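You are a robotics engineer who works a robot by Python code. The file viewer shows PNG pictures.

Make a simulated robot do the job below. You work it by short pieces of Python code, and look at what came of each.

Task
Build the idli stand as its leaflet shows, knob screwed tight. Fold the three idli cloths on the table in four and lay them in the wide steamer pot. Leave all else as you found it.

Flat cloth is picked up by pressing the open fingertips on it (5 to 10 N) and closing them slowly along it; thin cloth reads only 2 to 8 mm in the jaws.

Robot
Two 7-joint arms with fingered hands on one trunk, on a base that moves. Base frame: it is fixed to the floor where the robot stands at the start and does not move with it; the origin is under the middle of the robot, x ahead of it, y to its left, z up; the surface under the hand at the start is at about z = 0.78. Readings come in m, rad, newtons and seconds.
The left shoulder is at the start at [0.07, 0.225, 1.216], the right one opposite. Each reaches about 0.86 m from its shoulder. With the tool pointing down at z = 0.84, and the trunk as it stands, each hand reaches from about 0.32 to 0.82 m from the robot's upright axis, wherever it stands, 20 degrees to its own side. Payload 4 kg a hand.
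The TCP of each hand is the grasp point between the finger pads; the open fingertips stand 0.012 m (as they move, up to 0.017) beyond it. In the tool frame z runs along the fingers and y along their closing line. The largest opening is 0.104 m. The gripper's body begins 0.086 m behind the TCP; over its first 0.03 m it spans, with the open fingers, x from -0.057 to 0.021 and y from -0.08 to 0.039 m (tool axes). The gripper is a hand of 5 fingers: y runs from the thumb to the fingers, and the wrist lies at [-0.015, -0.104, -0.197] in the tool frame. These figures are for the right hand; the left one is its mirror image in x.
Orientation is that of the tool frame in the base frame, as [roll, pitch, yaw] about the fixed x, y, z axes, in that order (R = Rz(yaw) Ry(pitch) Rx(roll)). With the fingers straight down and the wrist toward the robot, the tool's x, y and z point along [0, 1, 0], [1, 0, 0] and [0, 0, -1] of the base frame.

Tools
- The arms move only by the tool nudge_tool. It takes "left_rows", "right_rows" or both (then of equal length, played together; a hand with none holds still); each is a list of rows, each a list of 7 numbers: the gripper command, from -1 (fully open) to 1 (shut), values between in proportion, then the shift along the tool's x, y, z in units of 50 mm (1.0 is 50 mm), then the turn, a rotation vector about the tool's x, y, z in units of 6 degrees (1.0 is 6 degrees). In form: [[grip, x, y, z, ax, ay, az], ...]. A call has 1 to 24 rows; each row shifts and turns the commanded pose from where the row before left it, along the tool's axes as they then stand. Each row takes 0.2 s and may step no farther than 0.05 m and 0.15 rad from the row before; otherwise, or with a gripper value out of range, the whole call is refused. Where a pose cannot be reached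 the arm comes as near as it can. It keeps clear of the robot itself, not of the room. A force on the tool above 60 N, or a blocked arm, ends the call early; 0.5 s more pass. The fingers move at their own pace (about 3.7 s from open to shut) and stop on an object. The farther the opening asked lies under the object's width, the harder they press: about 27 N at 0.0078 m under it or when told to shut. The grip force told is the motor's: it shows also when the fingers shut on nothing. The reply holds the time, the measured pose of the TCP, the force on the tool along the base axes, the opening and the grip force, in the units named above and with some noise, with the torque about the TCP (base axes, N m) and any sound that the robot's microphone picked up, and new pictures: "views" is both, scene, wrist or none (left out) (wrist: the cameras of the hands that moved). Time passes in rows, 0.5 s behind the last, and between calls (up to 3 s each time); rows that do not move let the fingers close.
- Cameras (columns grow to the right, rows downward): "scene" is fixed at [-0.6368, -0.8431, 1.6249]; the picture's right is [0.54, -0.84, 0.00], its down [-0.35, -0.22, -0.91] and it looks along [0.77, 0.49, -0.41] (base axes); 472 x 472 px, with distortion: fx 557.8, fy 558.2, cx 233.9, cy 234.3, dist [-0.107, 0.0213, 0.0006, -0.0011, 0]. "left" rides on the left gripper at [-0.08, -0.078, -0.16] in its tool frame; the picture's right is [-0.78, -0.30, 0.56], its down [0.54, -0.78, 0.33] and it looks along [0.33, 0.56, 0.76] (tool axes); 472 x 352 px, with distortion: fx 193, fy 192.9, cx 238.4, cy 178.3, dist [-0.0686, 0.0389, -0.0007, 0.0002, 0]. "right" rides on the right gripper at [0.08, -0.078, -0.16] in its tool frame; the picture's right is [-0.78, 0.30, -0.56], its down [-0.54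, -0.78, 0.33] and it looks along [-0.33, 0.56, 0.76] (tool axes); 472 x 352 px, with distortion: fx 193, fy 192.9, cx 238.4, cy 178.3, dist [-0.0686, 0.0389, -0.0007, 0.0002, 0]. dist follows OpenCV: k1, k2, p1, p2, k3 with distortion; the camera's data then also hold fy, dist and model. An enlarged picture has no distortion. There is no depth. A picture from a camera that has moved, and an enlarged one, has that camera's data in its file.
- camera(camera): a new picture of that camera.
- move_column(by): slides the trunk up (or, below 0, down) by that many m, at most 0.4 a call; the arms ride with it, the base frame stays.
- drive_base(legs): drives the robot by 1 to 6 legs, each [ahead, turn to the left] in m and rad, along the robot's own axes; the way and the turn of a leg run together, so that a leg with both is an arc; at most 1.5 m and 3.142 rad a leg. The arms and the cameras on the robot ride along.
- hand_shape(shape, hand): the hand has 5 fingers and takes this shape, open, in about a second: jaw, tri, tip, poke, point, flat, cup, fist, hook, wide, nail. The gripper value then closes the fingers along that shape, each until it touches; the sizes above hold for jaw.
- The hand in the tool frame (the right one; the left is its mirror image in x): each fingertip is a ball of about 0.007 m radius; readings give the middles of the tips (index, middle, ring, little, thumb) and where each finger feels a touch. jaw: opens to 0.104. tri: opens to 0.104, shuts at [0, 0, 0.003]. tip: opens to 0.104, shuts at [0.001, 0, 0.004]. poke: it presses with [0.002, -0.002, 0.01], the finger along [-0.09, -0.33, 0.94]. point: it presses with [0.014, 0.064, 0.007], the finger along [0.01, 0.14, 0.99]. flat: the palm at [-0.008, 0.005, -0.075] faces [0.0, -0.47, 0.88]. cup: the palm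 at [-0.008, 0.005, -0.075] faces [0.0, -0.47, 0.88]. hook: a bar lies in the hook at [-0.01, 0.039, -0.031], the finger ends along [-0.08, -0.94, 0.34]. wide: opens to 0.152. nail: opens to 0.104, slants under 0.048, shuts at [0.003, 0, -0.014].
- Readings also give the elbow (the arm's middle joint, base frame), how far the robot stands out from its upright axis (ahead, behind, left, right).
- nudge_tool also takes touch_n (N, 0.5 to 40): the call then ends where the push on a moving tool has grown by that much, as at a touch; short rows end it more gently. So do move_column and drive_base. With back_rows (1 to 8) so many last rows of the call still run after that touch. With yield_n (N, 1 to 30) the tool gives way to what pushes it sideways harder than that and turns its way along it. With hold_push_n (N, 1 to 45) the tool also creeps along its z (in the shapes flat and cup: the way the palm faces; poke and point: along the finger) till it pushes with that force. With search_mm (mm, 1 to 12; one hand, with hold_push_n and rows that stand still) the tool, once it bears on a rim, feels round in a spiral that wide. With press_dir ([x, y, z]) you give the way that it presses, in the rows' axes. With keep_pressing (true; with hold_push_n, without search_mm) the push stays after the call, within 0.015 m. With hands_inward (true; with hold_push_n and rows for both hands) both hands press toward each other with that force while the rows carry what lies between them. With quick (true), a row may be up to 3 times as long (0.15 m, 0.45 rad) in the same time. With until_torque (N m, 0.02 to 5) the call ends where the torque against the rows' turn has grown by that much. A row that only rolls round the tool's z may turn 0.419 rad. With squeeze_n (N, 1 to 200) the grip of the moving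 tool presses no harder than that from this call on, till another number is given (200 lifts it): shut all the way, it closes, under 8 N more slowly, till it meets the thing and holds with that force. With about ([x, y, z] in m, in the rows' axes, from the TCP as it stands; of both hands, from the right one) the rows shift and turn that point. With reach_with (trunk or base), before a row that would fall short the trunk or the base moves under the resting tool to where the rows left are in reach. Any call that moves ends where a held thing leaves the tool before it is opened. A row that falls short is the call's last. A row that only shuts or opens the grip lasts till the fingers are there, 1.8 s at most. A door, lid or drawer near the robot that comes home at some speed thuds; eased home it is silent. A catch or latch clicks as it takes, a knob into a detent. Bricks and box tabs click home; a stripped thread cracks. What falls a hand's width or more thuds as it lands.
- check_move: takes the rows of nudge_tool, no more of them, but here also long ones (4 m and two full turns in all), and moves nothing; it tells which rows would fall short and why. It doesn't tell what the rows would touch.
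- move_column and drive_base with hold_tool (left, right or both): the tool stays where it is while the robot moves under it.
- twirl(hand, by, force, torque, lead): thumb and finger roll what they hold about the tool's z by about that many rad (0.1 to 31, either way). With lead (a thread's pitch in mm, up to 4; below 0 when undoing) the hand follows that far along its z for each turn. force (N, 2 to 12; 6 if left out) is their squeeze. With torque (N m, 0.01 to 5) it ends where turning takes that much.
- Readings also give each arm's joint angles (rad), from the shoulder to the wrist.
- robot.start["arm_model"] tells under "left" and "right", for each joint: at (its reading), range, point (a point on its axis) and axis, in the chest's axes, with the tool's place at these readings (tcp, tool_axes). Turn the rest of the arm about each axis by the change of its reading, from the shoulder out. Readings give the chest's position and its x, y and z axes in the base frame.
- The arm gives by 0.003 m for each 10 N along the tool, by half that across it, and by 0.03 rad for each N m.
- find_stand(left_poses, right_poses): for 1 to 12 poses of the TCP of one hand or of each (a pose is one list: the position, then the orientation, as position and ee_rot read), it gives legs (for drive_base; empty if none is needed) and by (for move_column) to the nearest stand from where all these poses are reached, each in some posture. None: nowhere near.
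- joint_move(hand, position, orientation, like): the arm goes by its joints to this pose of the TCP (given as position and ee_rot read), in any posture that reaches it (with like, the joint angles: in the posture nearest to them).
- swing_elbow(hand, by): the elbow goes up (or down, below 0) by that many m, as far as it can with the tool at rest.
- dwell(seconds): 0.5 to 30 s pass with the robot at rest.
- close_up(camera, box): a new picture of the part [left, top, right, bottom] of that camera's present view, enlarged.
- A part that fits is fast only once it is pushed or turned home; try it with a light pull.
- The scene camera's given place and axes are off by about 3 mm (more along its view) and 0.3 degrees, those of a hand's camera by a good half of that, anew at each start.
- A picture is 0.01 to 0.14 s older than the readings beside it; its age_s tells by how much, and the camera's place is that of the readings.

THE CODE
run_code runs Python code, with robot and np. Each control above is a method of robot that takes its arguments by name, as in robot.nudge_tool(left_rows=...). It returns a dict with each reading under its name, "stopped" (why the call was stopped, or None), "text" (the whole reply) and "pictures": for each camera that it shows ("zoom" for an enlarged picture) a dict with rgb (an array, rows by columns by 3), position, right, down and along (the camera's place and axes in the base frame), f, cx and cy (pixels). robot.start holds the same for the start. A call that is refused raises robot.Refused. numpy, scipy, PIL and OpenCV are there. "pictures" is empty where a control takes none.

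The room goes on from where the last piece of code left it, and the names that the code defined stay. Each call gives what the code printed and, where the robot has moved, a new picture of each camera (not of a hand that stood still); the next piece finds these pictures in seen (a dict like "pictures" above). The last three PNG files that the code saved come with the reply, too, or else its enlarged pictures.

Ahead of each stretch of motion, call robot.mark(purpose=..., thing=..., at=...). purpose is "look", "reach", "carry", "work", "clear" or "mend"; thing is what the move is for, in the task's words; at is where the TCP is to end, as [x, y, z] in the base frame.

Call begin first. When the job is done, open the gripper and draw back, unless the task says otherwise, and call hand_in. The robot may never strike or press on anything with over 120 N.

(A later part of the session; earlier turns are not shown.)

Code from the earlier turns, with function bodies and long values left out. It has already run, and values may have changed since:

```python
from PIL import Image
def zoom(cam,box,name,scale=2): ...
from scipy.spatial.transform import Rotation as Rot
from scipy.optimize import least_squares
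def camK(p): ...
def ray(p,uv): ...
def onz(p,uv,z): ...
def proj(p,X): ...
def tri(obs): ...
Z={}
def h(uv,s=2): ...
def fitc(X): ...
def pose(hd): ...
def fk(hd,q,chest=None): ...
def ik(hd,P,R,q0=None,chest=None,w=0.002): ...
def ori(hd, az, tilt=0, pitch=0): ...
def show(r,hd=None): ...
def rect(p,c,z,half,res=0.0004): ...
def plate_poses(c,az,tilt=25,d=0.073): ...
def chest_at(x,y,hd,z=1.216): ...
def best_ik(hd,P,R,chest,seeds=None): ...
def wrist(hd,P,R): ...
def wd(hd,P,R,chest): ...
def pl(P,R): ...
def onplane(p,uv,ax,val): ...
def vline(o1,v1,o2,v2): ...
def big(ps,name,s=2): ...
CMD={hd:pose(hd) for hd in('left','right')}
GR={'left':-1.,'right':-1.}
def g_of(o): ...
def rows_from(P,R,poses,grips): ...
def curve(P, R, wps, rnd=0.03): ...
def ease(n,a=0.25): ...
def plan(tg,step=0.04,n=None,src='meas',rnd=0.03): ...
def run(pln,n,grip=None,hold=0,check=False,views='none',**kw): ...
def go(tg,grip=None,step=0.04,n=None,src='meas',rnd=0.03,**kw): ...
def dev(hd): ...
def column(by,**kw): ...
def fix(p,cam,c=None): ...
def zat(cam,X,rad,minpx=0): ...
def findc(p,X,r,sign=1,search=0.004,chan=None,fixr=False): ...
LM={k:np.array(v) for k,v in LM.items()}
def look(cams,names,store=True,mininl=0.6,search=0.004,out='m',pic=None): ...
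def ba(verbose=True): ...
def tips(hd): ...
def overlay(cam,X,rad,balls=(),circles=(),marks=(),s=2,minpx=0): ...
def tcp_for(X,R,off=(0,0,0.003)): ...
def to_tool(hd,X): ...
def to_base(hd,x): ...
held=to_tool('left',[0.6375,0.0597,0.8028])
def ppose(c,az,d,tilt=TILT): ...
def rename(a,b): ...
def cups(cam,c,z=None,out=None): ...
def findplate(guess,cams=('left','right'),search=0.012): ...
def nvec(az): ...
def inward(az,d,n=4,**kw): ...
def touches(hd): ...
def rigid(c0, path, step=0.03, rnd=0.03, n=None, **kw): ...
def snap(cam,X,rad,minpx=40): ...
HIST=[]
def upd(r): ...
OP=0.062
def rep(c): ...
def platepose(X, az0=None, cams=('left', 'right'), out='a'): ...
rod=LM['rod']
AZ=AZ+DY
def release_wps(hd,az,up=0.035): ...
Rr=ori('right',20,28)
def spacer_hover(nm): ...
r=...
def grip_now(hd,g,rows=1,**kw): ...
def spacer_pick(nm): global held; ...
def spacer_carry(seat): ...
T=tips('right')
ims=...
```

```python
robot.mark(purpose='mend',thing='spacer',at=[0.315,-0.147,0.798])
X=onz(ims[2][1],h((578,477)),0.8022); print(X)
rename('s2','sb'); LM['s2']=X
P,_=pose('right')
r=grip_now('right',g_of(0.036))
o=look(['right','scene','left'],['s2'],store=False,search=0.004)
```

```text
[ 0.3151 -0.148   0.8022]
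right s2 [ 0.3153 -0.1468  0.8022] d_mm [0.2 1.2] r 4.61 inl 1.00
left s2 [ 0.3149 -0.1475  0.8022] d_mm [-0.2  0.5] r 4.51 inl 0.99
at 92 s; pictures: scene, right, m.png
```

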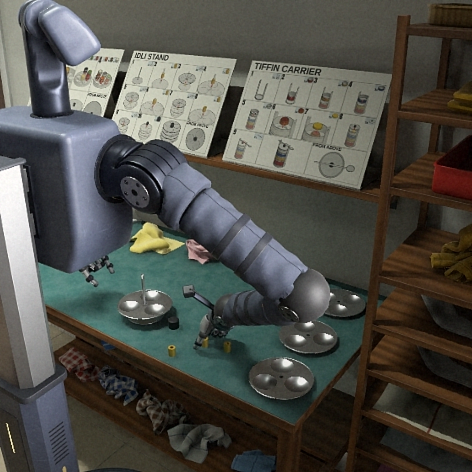

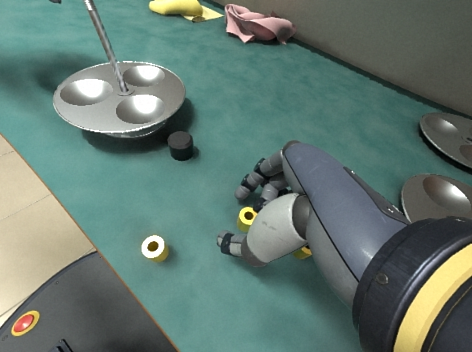

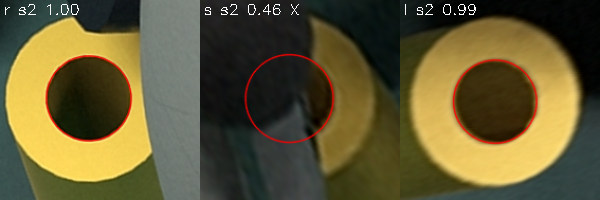

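```python
LM['s2']=np.array([0.3152,-0.1471,0.8022])
OFFR=(0.0010,0,0.003)
Pg=tcp_for([*LM['s2'][:2],0.7945],Rr,OFFR)
r=go({'right':[(Pg,Rr)]},grip={'right':g_of(0.026)},step=0.006); print('err',pose('right')[0]-Pg,r['right_fingertips'])
T=tips('right'); o=look(['right'],['s2'],store=False,search=0.003); X=o['right','s2'][0]
print('lateral offset of tips',(T[[0,4]]-X)@nvec(20))
ims=[overlay(cam,LM['s2'],0.03,balls=T[[0,4]],circles=[(X,0.009),([*X[:2],T[0,2]],0.009)],marks=[T[0],T[4],[*X[:2],T[0,2]]],minpx=50,s=2) for cam in('right','left')]
for (im,q),nm in zip(ims,'ab'): Image.fromarray(im).save(nm+'.png')
```

```text
err [0.0004 0.0001 0.0001] [[-0.0001, 0.02, 0.0042], [-0.0098, -0.0048, -0.0468], [-0.025, -0.0068, -0.055], [-0.036, -0.0082, -0.0621], [-0.0007, -0.0208, 0.0024]]
right s2 [ 0.3151 -0.1468  0.8022] d_mm [-0.1  0.3] r 4.60 inl 1.00
lateral offset of tips [-0.0008 -0.0021]
at 93 s; pictures: scene, right, m.png, a.png, b.png
```

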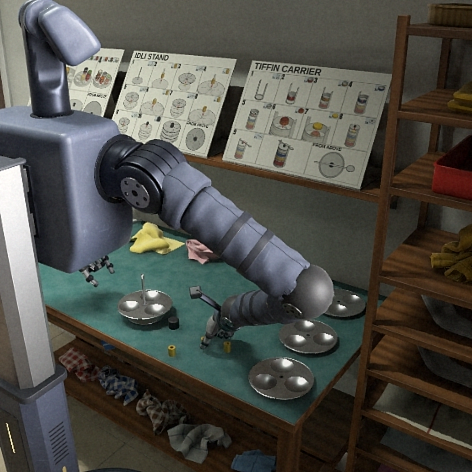

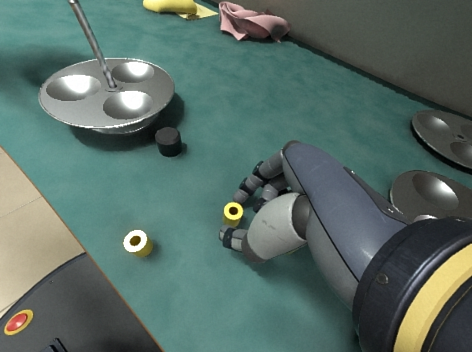

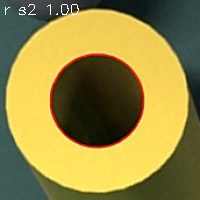

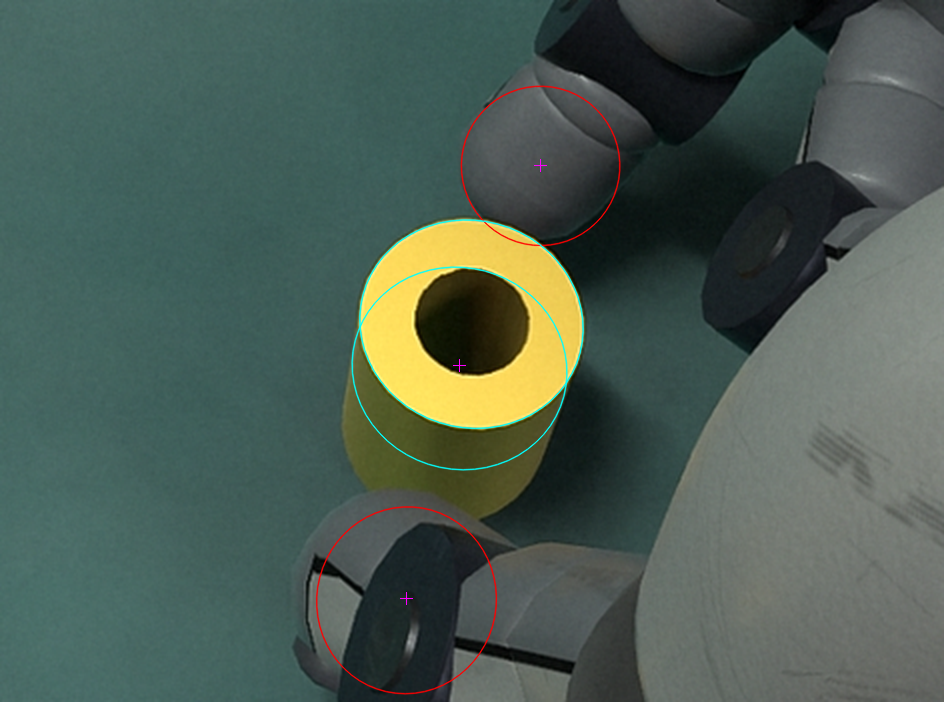

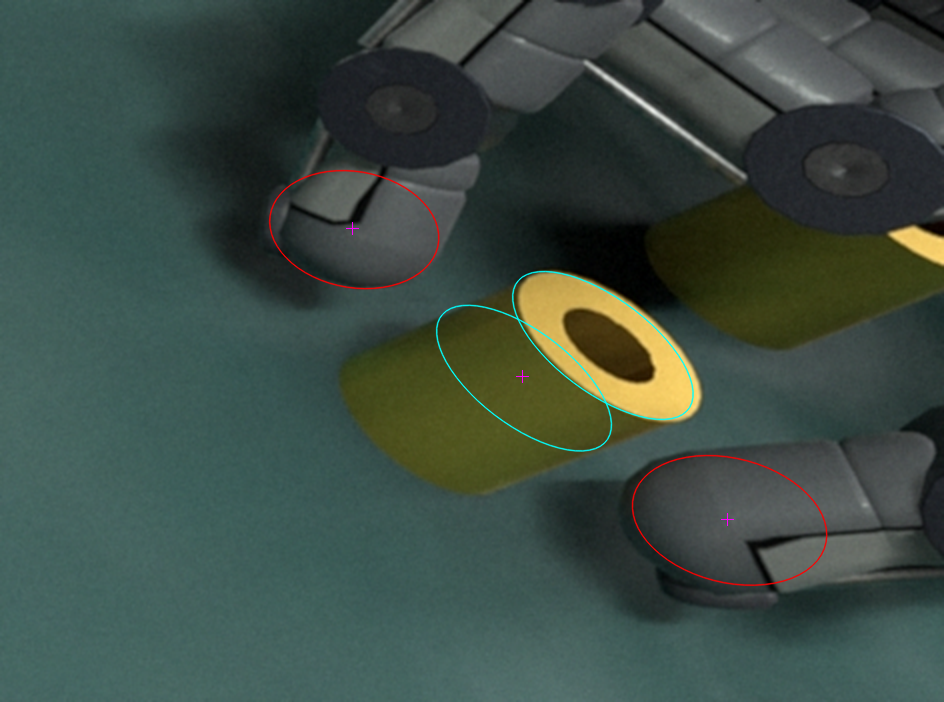

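```python
def spacer_close(nm):
    global held
    r=grip_now('right',1,2,squeeze_n=5); print(r['stopped'],'open',r['right_opening'],'ff',r['right_finger_force'],r.get('right_touch'),np.array(r['right_fingertips'])[[0,4]].tolist())
    assert r['right_opening']>0.012
    o=look(['right'],[nm],store=False,search=0.003); held=to_tool('right',o['right',nm][0]); print('held',held)
spacer_close('s2'); Xs=spacer_carry(0.8185)
```

```text
None open 0.0119 ff 4.6 [[-0.0001, 0.0089, 0.0042], None, None, None, [0.0003, -0.0083, 0.0041]] [[0.001, 0.0128, 0.0032], [0.0002, -0.0153, 0.0034]]
Traceback (most recent call last):
  File "code47", line 7, in <module>
    spacer_close('s2'); Xs=spacer_carry(0.8185)
    ~~~~~~~~~~~~^^^^^^
  File "code47", line 5, in spacer_close
    assert r['right_opening']>0.012
           ^^^^^^^^^^^^^^^^^^^^^^^^
AssertionError
at 95 s; pictures: scene, right
```

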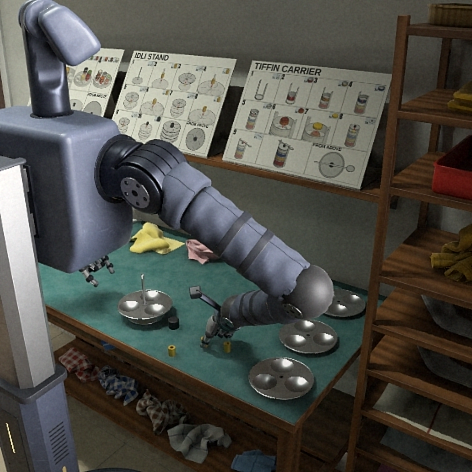

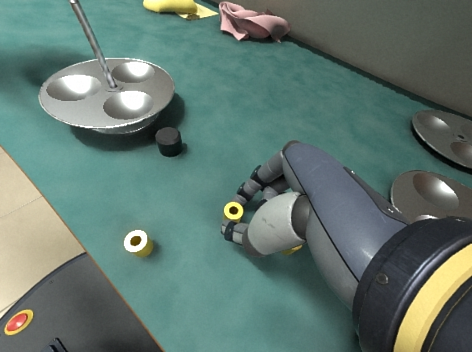

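```python
def spacer_close(nm):
    global held
    r=grip_now('right',1,2,squeeze_n=5); print(r['stopped'],'open',r['right_opening'],'ff',r['right_finger_force'],r.get('right_touch'),np.array(r['right_fingertips'])[[0,4]].tolist())
    assert r['right_opening']>0.009
    o=look(['right'],[nm],store=False,search=0.003); held=to_tool('right',o['right',nm][0]); print('held',held)
o=look(['right'],['s2'],store=False,search=0.003); held=to_tool('right',o['right','s2'][0]); print('held',held)
Xs=spacer_carry(0.8185)
```

```text
right s2 [ 0.3154 -0.1465  0.8022] d_mm [0.2 0.6] r 4.60 inl 1.00
held [ 0.0048  0.0001 -0.0036]
None err [-0.0002 -0.0001 -0.0001]
right sh [0.3419 0.0734 0.9363] d_mm [-0.2 -0. ] r 4.60 inl 1.00
left sh [0.3419 0.073  0.9363] d_mm [-0.2 -0.5] r 4.59 inl 1.00
top [0.3418 0.0733 0.9365] [[-0.1, 0.3], [-0.1, -0.3]] rod [0.3422 0.0736 0.9104]
at 98 s; pictures: scene, right, m.png, a.png
```

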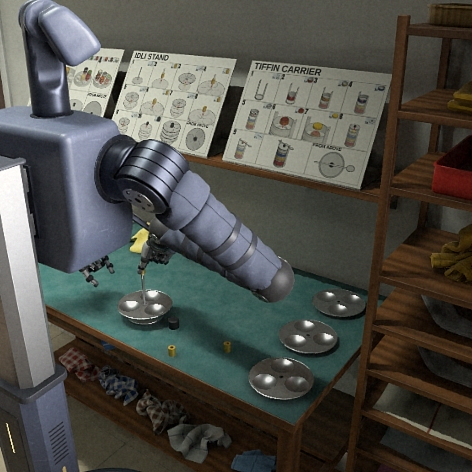

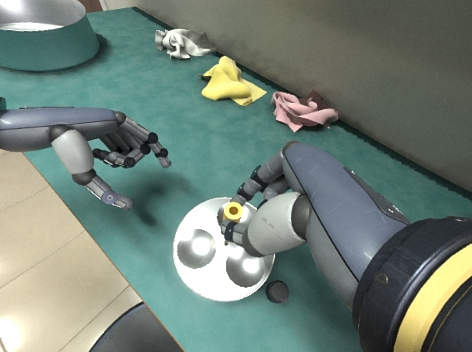

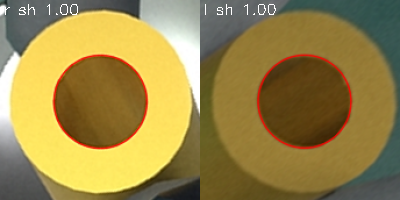

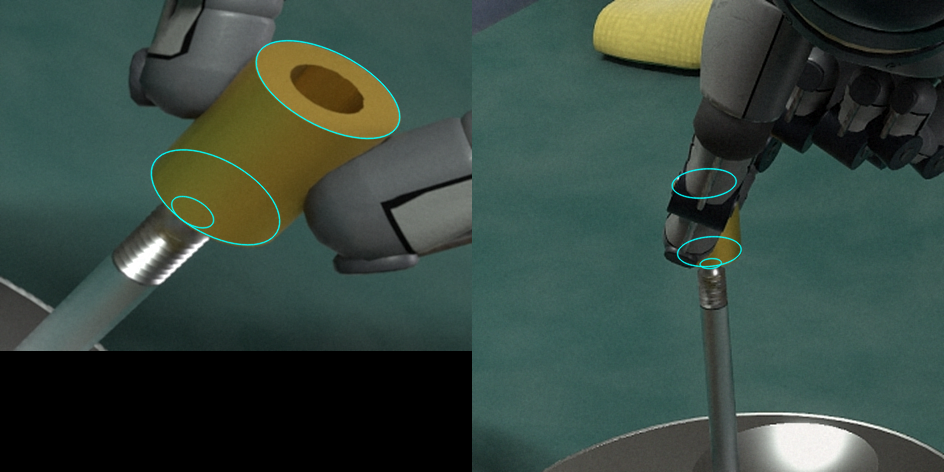

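```python
Z['pot1']=zoom('right',[0,0,150,110],'c'); Z['cl1']=zoom('right',[140,10,350,150],'d')
def spacer_insert(Xs,seat):
    P,_=pose('right'); d=LM['rod']-Xs
    r=go({'right':[(P+[d[0],d[1],-0.008],Rr),(P+[d[0],d[1],seat+0.0228-Xs[2]],Rr)]},step=0.008,touch_n=7); show(r,'right')
    LM['sh']=to_base('right',held); print('top',LM['sh'])
    big([{'rgb':overlay(cam,LM['sh'],0.035,circles=[(LM['sh'],0.009),([*LM['rod'][:2],seat],0.011)],minpx=50,s=1)[0]} for cam in('left','right')],'a',1)
    return r
r=spacer_insert(Xs,0.8185)
```

```text
t 102.8 stopped None
right pos [0.3433, 0.071, 0.836] rot [-3.14, -0.487, 1.922] F [0.4, -1.6, 0.7] T [0.13, 0.18, 0.23] open 0.0122 ff 5.0 elbow [0.213, -0.363, 1.052] q [0.487, 0.49, -1.442, 1.878, 0.086, -0.796, 1.401]
   right_touch [[0.0002, 0.0084, 0.0037], None, None, None, [0.0013, -0.0086, 0.0043]]
   right joints allow a turn about the tool's z of [2.269, -4.363]
top [0.3426 0.0734 0.8414]
at 103 s; pictures: scene, right, c.png, d.png, a.png
```

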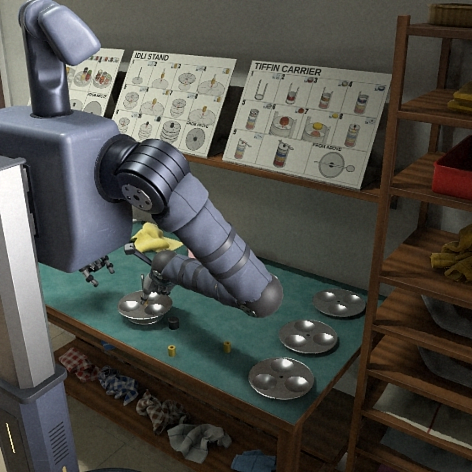

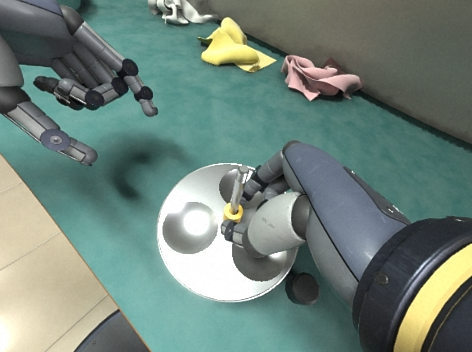

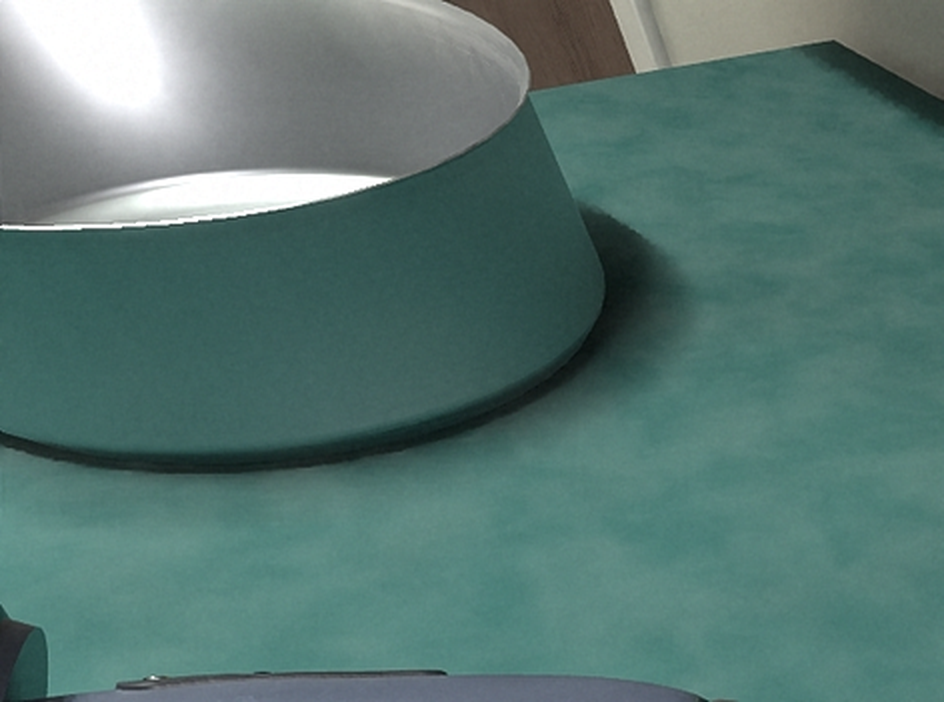

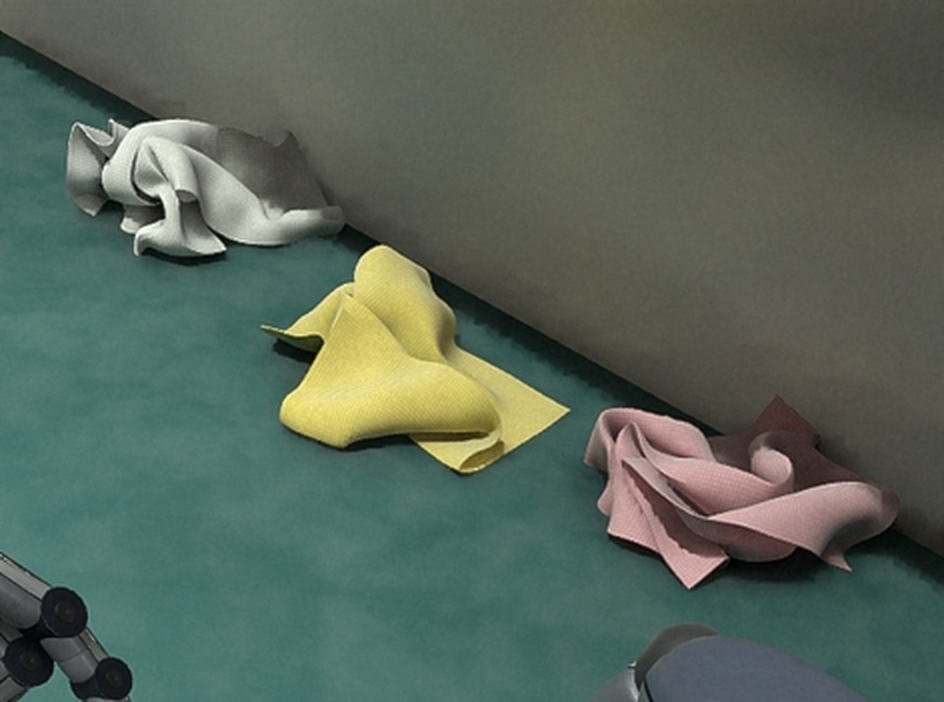

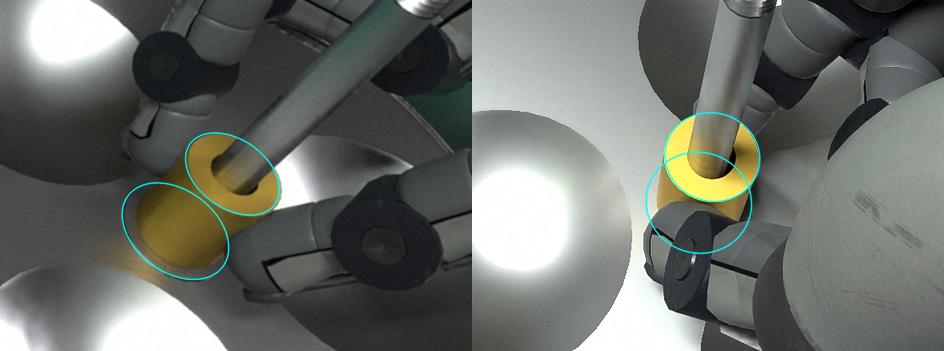

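```python
def drive(legs,**kw):
    r=upd(robot.drive_base(legs=legs,**kw))
    for hd in CMD: CMD[hd]=pose(hd)
    print('base',r['robot x, y, heading'],r['stopped']); return r
P,_=pose('right')
robot.mark(purpose='clear',thing='spacer',at=list(map(float,P+[0.01,-0.03,0.1])))
grip_now('right',g_of(0.036))
robot.mark(purpose='reach',thing='idli plate',at=[*map(float,LM['p2'][:2]),0.79])
f=ppose([0.56,0.03,0.86],-5,0.082,20)
tg={'right':[(P+[0.008,-0.022,0.04],Rr),(P+[0.04,-0.06,0.10],Rr),f['right']],'left':[(np.array([0.46,0.17,0.88]),ori('left',0,28)),f['left']]}
r=go(tg,grip={'right':g_of(OP),'left':g_of(OP)},step=0.035,rnd=0.04); show(r)
r=drive([[0,float(np.radians(-40))]]); show(r)
X=findplate(LM['p2'],search=0.008); look(['left','right'],['p3','p4','s3'],store=False,search=0.006)
```

```text
t 107.4 stopped None
left pos [0.5679, 0.1129, 0.863] rot [-3.138, 0.347, 1.488] F [-1.0, 1.3, -1.9] T [-0.51, -0.19, 0.09] open 0.0604 ff 0.1 elbow [0.213, 0.376, 1.059] q [0.461, 0.517, -0.763, 1.553, 0.571, -0.86, 0.707]
right pos [0.5535, -0.0537, 0.8631] rot [-3.142, -0.351, 1.482] F [0.0, -2.3, -0.9] T [0.3, 0.04, 0.2] open 0.0634 ff 0.1 elbow [0.269, -0.378, 1.1] q [0.726, 0.538, -1.271, 1.616, 0.3, -0.909, 1.456]
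   left joints allow a turn about the tool's z of [1.92, -2.618]
   right joints allow a turn about the tool's z of [2.793, -2.618]
base [-0.001, 0.0004, -0.7] None
t 109.8 stopped None
left pos [0.5078, -0.2784, 0.8633] rot [-3.14, 0.351, 0.781] F [-1.5, -1.4, -1.0] T [-0.06, -0.11, 0.15] open 0.0604 ff 0.1 elbow [0.406, 0.151, 1.059] q [0.463, 0.518, -0.763, 1.552, 0.583, -0.857, 0.695]
right pos [0.3894, -0.3962, 0.8635] rot [3.142, -0.351, 0.784] F [-0.6, -1.5, -0.3] T [0.33, -0.17, 0.08] open 0.0634 ff 0.0 elbow [-0.037, -0.462, 1.1] q [0.724, 0.538, -1.271, 1.618, 0.298, -0.909, 1.456]
left pq [ 0.4814 -0.3579  0.7935] d_mm [ 0.2 -0.1] r 4.67 inl 1.00
right pq [ 0.4811 -0.3583  0.7935] d_mm [-0.1 -0.5] r 4.71 inl 1.00
tri [ 0.4816 -0.3584  0.7925] [[-0.1, -0.3], [-0.1, 0.3]]
right p3 [ 0.2954 -0.3793  0.7935] d_mm [-0.2 -0.3] r 4.70 inl 1.00
right p4 [ 0.6797 -0.3603  0.7935] d_mm [ 0.3 -0.3] r 4.69 inl 1.00
at 110 s; pictures: scene, right, left, mleft.png, mright.png, m.png
```

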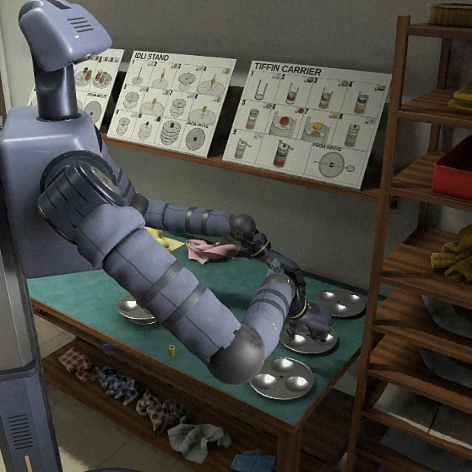

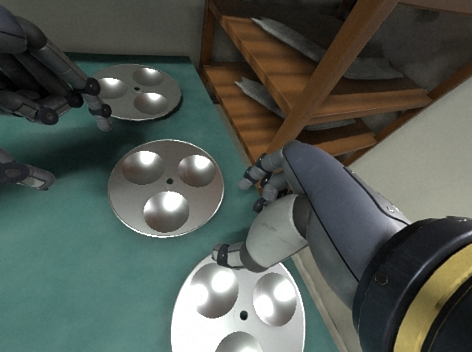

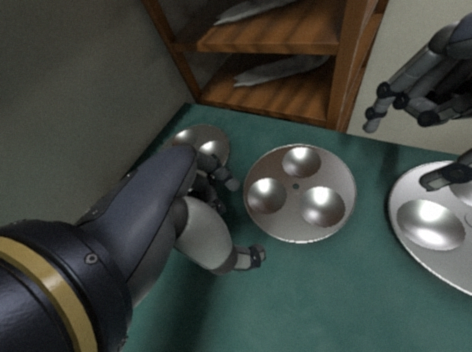

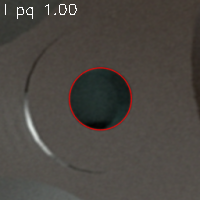

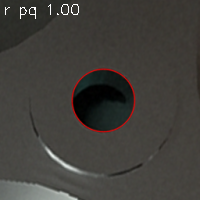

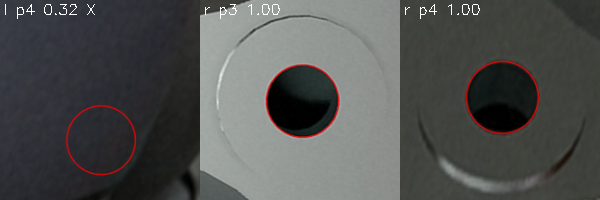

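```python
pr=fix(seen['right'],'right'); pl_=fix(seen['left'],'left')
o1,v1=ray(pr,(312,85));o2,v2=ray(pl_,(347,70)); print('post',vline(o1,v1[0],o2,v2[0]))
def plate_down(c,az):
    a=ppose([*c[:2],0.815],az,0.080,20); b=ppose([*c[:2],0.7887],az,0.079,20)
    r=go({hd:[a[hd],b[hd]] for hd in a},grip={'left':g_of(OP),'right':g_of(OP)},step=0.02,rnd=0.015); print(r['stopped']); rep(c)
    X=findplate(c,search=0.004); return X
def plate_scoop(c,az,t1=42):
    w=[ppose([*c[:2],0.7887],az,d,t) for d,t in[(0.0695,20),(0.0665,(20+t1)/2),(0.063,t1)]]
    pln,n=plan({hd:[x[hd] for x in w] for hd in w[0]},src='cmd',n=10,rnd=0.002)
    r=run(pln,n); print(r['stopped']); rep(c)
    robot.mark(purpose='carry',thing='idli plate',at=[*map(float,LM['rod'][:2]),0.85])
    r=rigid(c,[(c+[0,0,0.045],0)],step=0.012); print(r['stopped']); rep(c)
    X=findplate([c[0],c[1],0.8485],search=0.007)
    return X
c=np.array([0.4813,-0.3581,0.7935]); print('cups',cups('right',c,0.7925)[0]); AZ=-45
X=plate_down(c,AZ)
```

```text
post [ 0.4594 -0.4964]
cups 38.5
None
left F [-2.3, 0.0, -1.2] op 0.0604 ff 0.1 radii [0.0875 0.0885] z [0.7887 0.7914] dev [-0.1 -0.3  0.7] tips [[0.0002, 0.0378, 0.0041], [0.0, -0.0393, 0.0015]]
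    touch []
right F [-1.1, -1.7, 1.6] op 0.0634 ff 0.1 radii [0.0879 0.0884] z [0.7894 0.79  ] dev [-0.2 -0.2  0.8] tips [[0.0002, 0.0379, 0.0037], [0.0, -0.0391, 0.003]]
    touch [None, None, None, None, (0.0915, 0.7805)]
left pq [ 0.481  -0.3579  0.7935] d_mm [-0.3  0.2] r 4.68 inl 1.00
right pq [ 0.4812 -0.3584  0.7935] d_mm [-0.1 -0.3] r 4.72 inl 1.00
tri [ 0.4812 -0.3583  0.7932] [[-0.6, -1.3], [-0.6, 1.3]]
at 111 s; pictures: scene, right, left, mleft.png, mright.png
```

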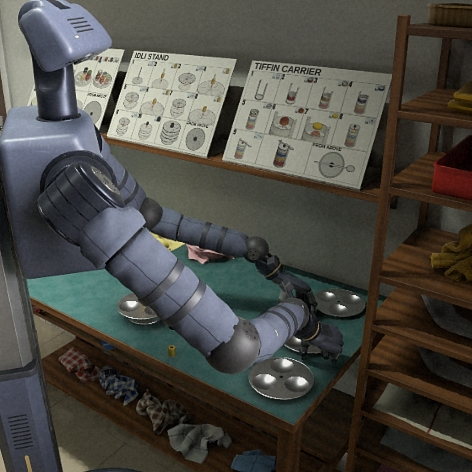

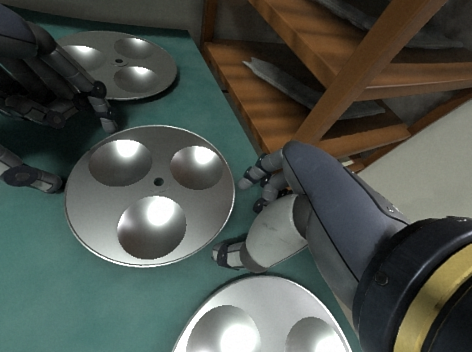

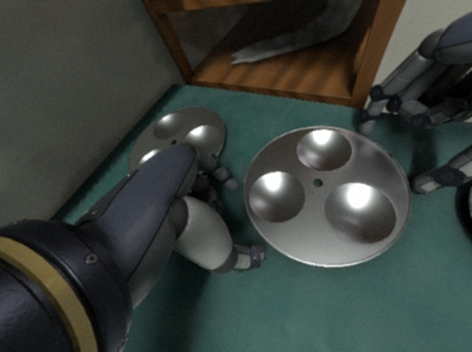

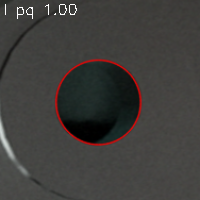

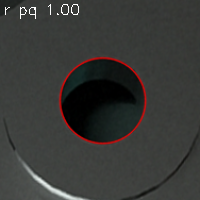

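```python
Z['a']=fix(zoom('left',[330,0,472,130],'a'),'left'); Z['b']=fix(zoom('right',[270,0,472,170],'b'),'right'); Z['c']=fix(zoom('scene',[320,260,420,380],'c'),'scene')
```

```text
at 111 s; pictures: a.png, b.png, c.png
```

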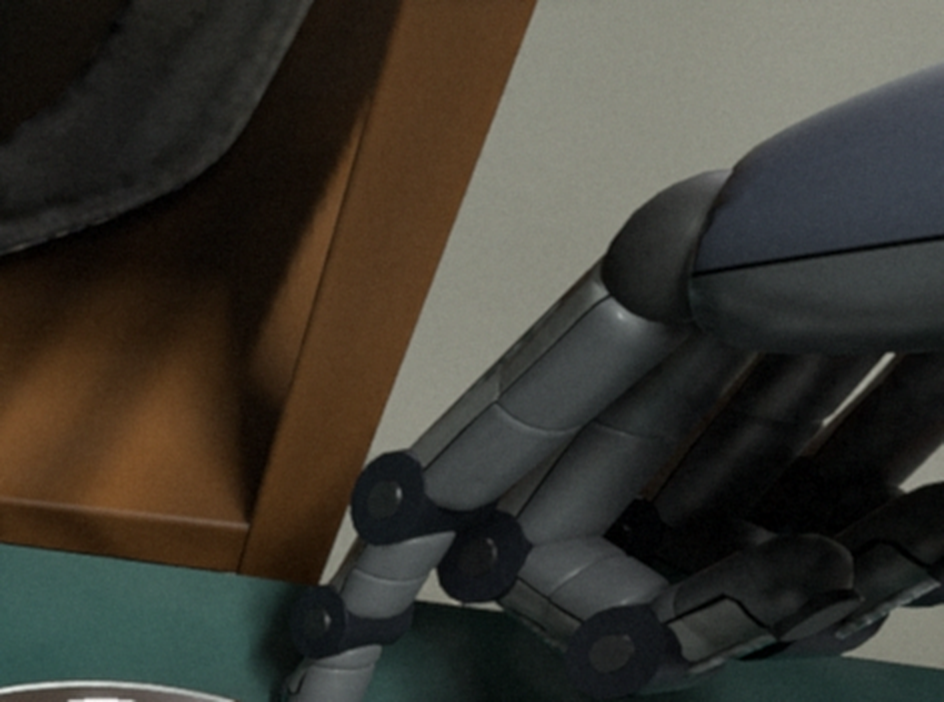

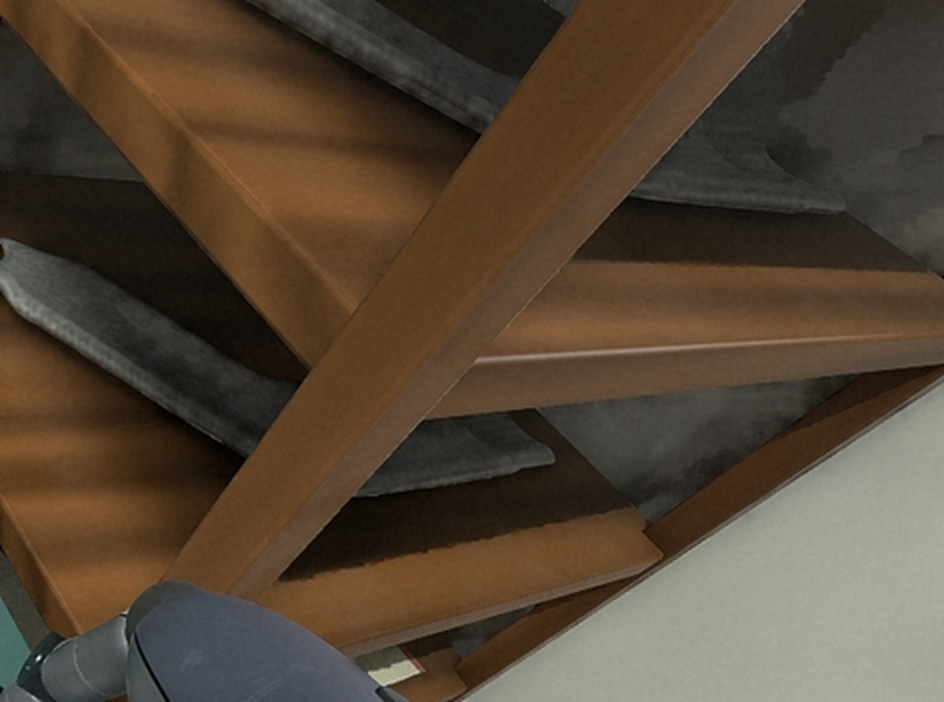

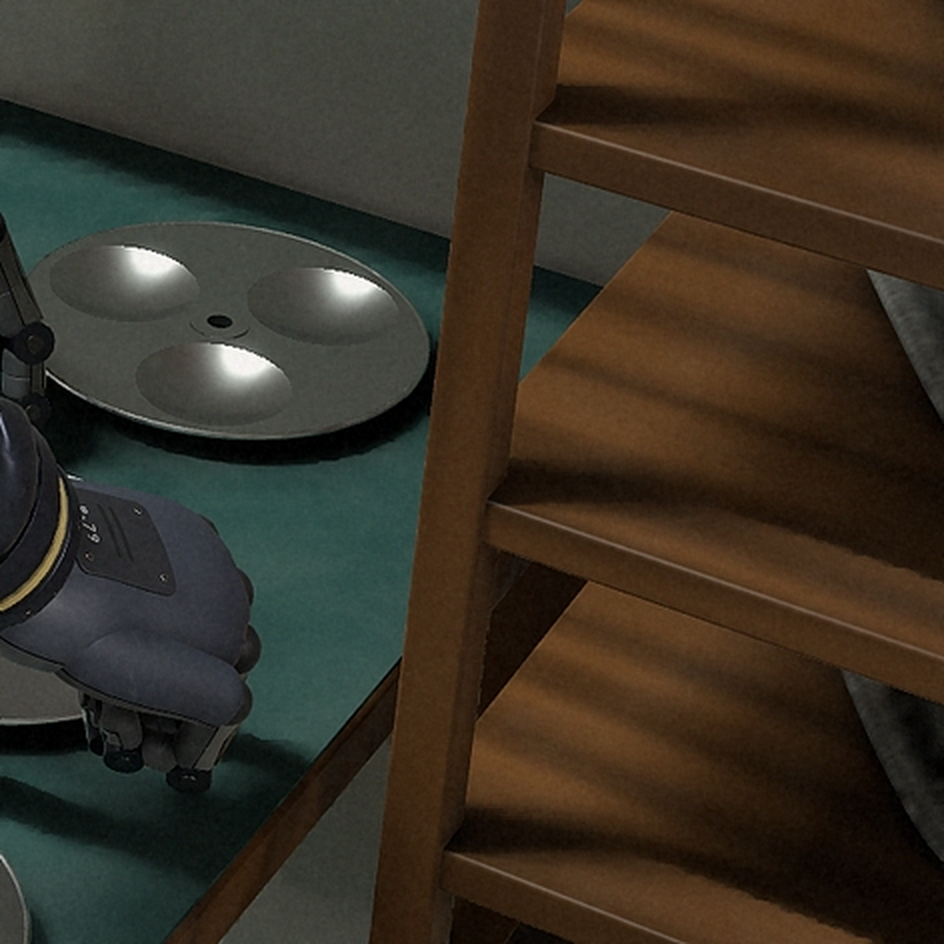

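```python
oa,va=ray(Z['a'],h((452,225)));ob,vb=ray(Z['b'],h((540,225)));oc,vc=ray(Z['c'],h((428,430)))
pc=vline(oa,va[0],oc,vc[0]); print(pc,vline(ob,vb[0],oc,vc[0]))
d=pc-c[:2]; fw=d@np.array([np.cos(np.radians(AZ)),np.sin(np.radians(AZ))]); print('forward',fw,'outward',-d@nvec(AZ)[:2])
if fw>0.075:
    X=plate_scoop(c,AZ,41)
    v=platepose(X,38.5)
```

```text
[ 0.457  -0.5099] [ 0.4563 -0.5101]
forward 0.09016968213553071 outward 0.12455480111894456
None
left F [0.4, 3.5, 3.7] op 0.0521 ff 0.5 radii [0.0702 0.0726] z [0.7895 0.7896] dev [-0.2 -0.1  0.7] tips [[-0.0004, 0.0319, 0.0036], [0.0005, -0.0352, 0.0028]]
    touch [(0.0716, 0.7973), None, None, None, (0.0709, 0.7824)]
right F [-0.8, -0.6, 1.0] op 0.0597 ff 0.7 radii [0.0734 0.0738] z [0.7894 0.7901] dev [-0.7 -0.5  0.9] tips [[0.0002, 0.0367, 0.0038], [0.0006, -0.0377, 0.0033]]
    touch [(0.0829, 0.8131), None, None, None, (0.0737, 0.7847)]
None
left F [0.3, -0.2, -1.1] op 0.0653 ff 0.0 radii [0.0744 0.073 ] z [0.8333 0.8346] dev [ 0.2 -0.4 -0.1] tips [[0.0003, 0.0386, 0.0035], [-0.0009, -0.0385, 0.0029]]
    touch [(0.0749, 0.8456), None, None, None, None]
right F [-2.0, -0.8, 0.2] op 0.0607 ff 0.5 radii [0.0733 0.075 ] z [0.8332 0.8331] dev [-0.7 -0.3 -0.4] tips [[0.0002, 0.0367, 0.0038], [-0.0005, -0.0387, 0.0031]]
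    touch [(0.0823, 0.8582), None, None, None, (0.0698, 0.8383)]
Traceback (most recent call last):
  File "code53", line 7, in <module>
    v=platepose(X,38.5)
  File "code37", line 9, in platepose
    X=np.array(X,float); ps=[fix(zat(cam,X,0.088),cam) for cam in cams]
                                 ~~~^^^^^^^^^^^^^
  File "code16", line 15, in zat
    uv=proj(p,pts); H,W=p['rgb'].shape[:2]; c=proj(p,X)
                                              ~~~~^^^^^
  File "code5", line 24, in proj
    K,d,R,o=camK(p); X=np.array(X,float).reshape(-1,3)
                       ~~~~~~~~~~~~~~~~~~~~~~~~~^^^^^^
ValueError: cannot reshape array of size 1 into shape (3)
at 115 s; pictures: scene, right, left, mleft.png, mright.png
```

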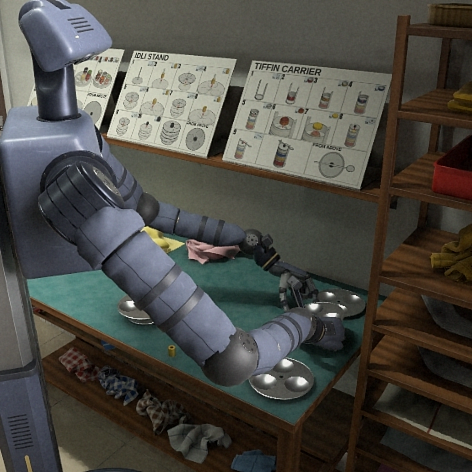

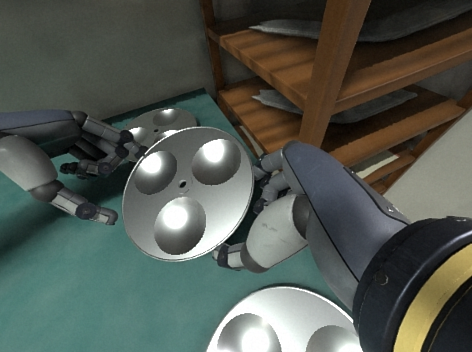

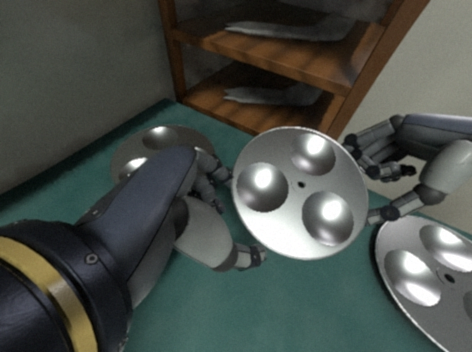

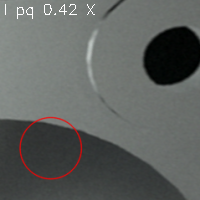

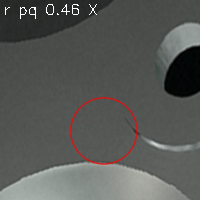

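```python
pr=fix(seen['right'],'right'); pl_=fix(seen['left'],'left')
X,e=tri([(pr,(183,184.5)),(pl_,(301,184.5))]); print(X,e)
C=[tri([(pr,a),(pl_,b)]) for a,b in[((155,172),(263,186)),((216,161),(313,153)),((180,225),(329,218))]]
for k in C: print(k)
C=np.array([k[0] for k in C]); nn=np.cross(C[1]-C[0],C[2]-C[0]); nn/=np.linalg.norm(nn)*np.sign(nn[2]); print('normal',nn,np.degrees(np.arccos(nn[2])))
for hd in('left','right'):
    for t in tips(hd)[[0,4]]: d=t-X; print(hd,t,'above plate',round(d@nn,4),'radial',round(np.linalg.norm(d-nn*(d@nn)),4))
zoom('right',[60,110,290,280],'a'); zoom('left',[190,110,420,280],'b')
```

```text
[ 0.4872 -0.3707  0.8463] [[-0.0, 0.1], [-0.0, -0.1]]
(array([ 0.5225, -0.3473,  0.8457]), [[0.1, -0.2], [0.0, 0.2]])
(array([ 0.4885, -0.4122,  0.858 ]), [[0.0, -0.2], [0.0, 0.2]])
(array([ 0.4483, -0.3522,  0.8381]), [[-0.3, 0.7], [-0.3, -0.7]])
normal [-0.1142  0.2422  0.9635] 15.533882031595471
left [ 0.5538 -0.3415  0.8333] above plate -0.013 radial 0.0727
left [ 0.499  -0.2872  0.8346] above plate 0.0076 radial 0.0847
right [ 0.4627 -0.4289  0.8332] above plate -0.0239 radial 0.06
right [ 0.4085 -0.3764  0.8331] above plate -0.005 radial 0.0798
at 115 s; pictures: a.png, b.png
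```

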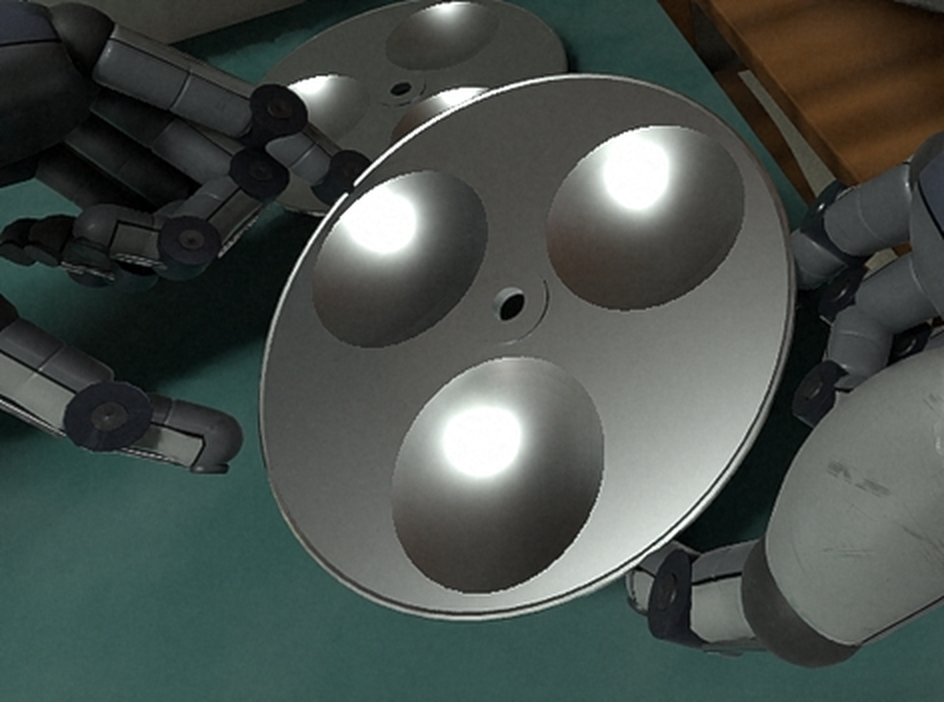

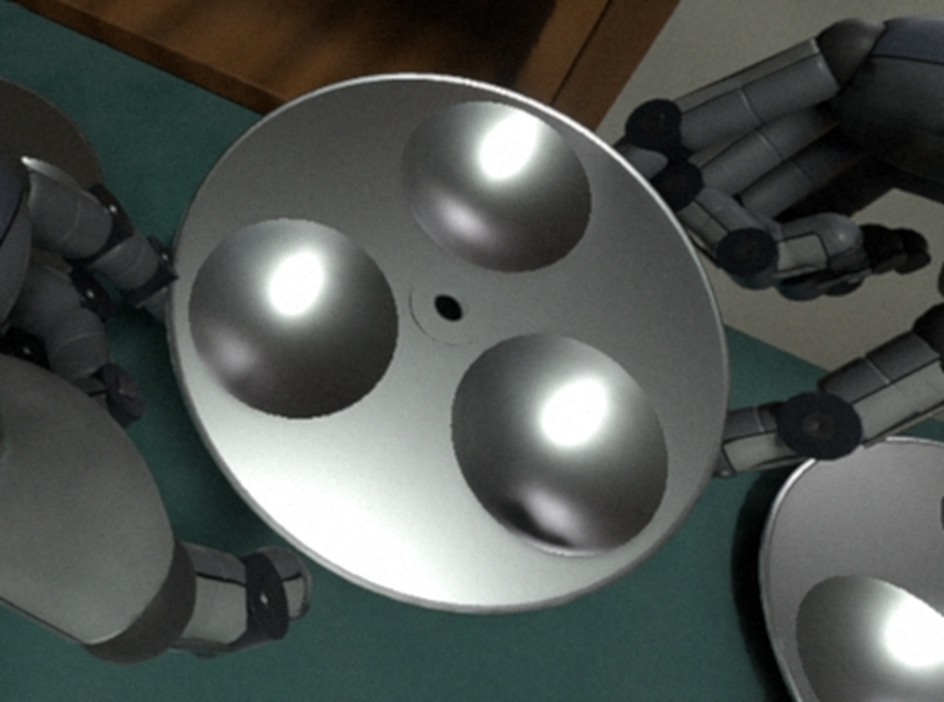

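```python
robot.mark(purpose='mend',thing='idli plate',at=[0.485,-0.365,0.835])
Q=np.array(touches('left')[0]); B0=tips('left')[4]; Lq=np.linalg.norm(B0-Q)
def thumb_target(above,radial):
    e1=(B0-X)-nn*((B0-X)@nn); e1/=np.linalg.norm(e1); e2=np.cross(nn,e1)
    f=lambda a: X+nn*above+radial*(np.cos(a)*e1+np.sin(a)*e2)
    s=least_squares(lambda a:np.linalg.norm(f(a[0])-Q)-Lq,[0.0]); return f(s.x[0])
def about(Q,B):
    u=(B0-Q)/Lq; w=(B-Q)/np.linalg.norm(B-Q); ax=np.cross(u,w); M=Rot.from_rotvec(ax/np.linalg.norm(ax)*np.arcsin(np.linalg.norm(ax))).as_matrix()
    return (Q+M@(CMD['left'][0]-Q),M@CMD['left'][1])
Bs=[thumb_target(*t) for t in[(0.004,0.088),(-0.008,0.088),(-0.015,0.082),(-0.0135,0.0745)]]
print(Q,B0,*Bs,sep='\n')
wl=[about(Q,B) for B in Bs]
for P_,R_ in wl: print(P_,np.degrees(Rot.from_matrix(R_@CMD['left'][1].T).as_rotvec()),'wrist',wrist('left',P_,R_))
pln,n=plan({'left':wl},src='cmd',n=10,rnd=0.003); run(pln,n,check=True)
r=run(pln,n); print(r['stopped']); rep(X)
```

```text
[ 0.5544 -0.3417  0.8456]
[ 0.499  -0.2872  0.8346]
[ 0.502  -0.2852  0.8307]
[ 0.5035 -0.2882  0.8192]
[ 0.5001 -0.2952  0.8133]
[ 0.4939 -0.3017  0.8157]
[ 0.5296 -0.3114  0.8344] [-1.7762 -2.3253 -2.5647] wrist [ 0.5577 -0.1355  0.9689]
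[ 0.5307 -0.3133  0.8286] [-7.9803 -8.4888 -1.8293] wrist [ 0.5434 -0.1232  0.9449]
[ 0.529  -0.317   0.8256] [-11.8017 -11.2803   3.598 ] wrist [ 0.5193 -0.1185  0.9275]
[ 0.5256 -0.32    0.8267] [-11.2381  -9.3696  10.2171] wrist [ 0.4983 -0.1234  0.9289]
every row is in reach
left fingertips at the last pose, as now bent (base frame): [[0.555, -0.344, 0.834], [0.538, -0.283, 0.853], [0.547, -0.267, 0.847], [0.554, -0.256, 0.844], [0.493, -0.301, 0.815]]
None
left F [-0.5, -0.7, -1.1] op 0.0637 ff 0.0 radii [0.0735 0.07  ] z [0.833 0.814] dev [ 0.  -0.3 -0. ] tips [[0.0007, 0.0381, 0.004], [-0.0001, -0.0402, 0.0038]]
    touch [(0.0735, 0.8449), None, None, None, None]
right F [-1.4, -0.8, 0.0] op 0.0611 ff 0.6 radii [0.0634 0.0796] z [0.8339 0.8332] dev [-0.8 -0.5  0.3] tips [[0.0002, 0.0367, 0.0038], [-0.0016, -0.0386, 0.003]]
    touch [None, None, None, None, (0.0746, 0.839)]
at 118 s; pictures: scene, left
```

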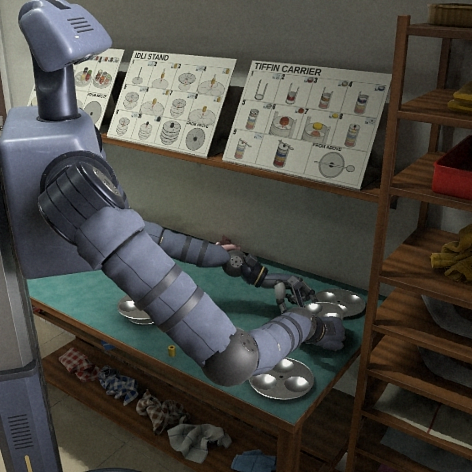

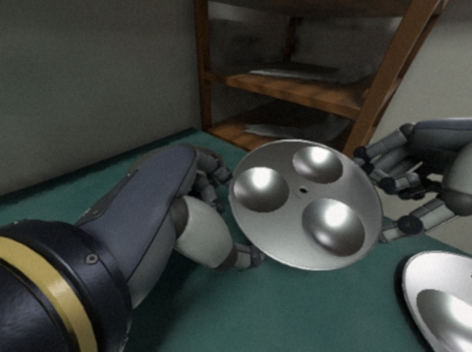

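```python
f=ppose([0.486,-0.368,0.834],AZ,0.0615,42)
r=go({hd:[f[hd]] for hd in f},src='cmd',n=8); print(r['stopped']); rep(np.array([0.486,-0.368]))
def holepx(cam,guess):
    # darkest-edged small circle near the plate's middle, wide search
    p=zat(cam,guess,0.035,56); q=fix(p,cam); Y,rr,inl,v=findc(q,np.array(guess),0.0047,0,0.016); return q,proj(q,Y),inl,v
def platefind(guess,az0):
    a=[holepx(cam,guess) for cam in('left','right')]; X,e=tri([(k[0],k[1]) for k in a]); print('hole',X,e,[k[2] for k in a])
    Image.fromarray(np.hstack([k[3] for k in a])).save('m.png')
    return platepose(X,az0)
v=platefind([0.486,-0.368,0.849],None)
```

```text
None
left F [-0.1, -0.7, -1.7] op 0.0644 ff 0.1 radii [0.0726 0.0725] z [0.8341 0.8335] dev [ 0.2 -0.5 -0.2] tips [[-0.0002, 0.0379, 0.0034], [-0.0001, -0.0402, 0.0038]]
    touch [(0.0755, 0.846), None, None, None, None]
right F [0.1, 0.2, -1.8] op 0.0611 ff 0.3 radii [0.0717 0.0748] z [0.8342 0.8338] dev [-1.1  0.1  0.4] tips [[0.0002, 0.0367, 0.0038], [-0.0016, -0.0386, 0.003]]
    touch [None, None, None, None, (0.0699, 0.8403)]
hole [ 0.4915 -0.3785  0.8492] [[-1.1, -4.6], [-1.2, 4.6]] [np.float64(0.4722222222222222), np.float64(0.5694444444444444)]
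plate [ 0.4914 -0.3786  0.8496] tilt x,y deg [-13.5  -5.5] cups az 32.7 inl 0.89 331
at 120 s; pictures: scene, right, left, m.png, a.png
```

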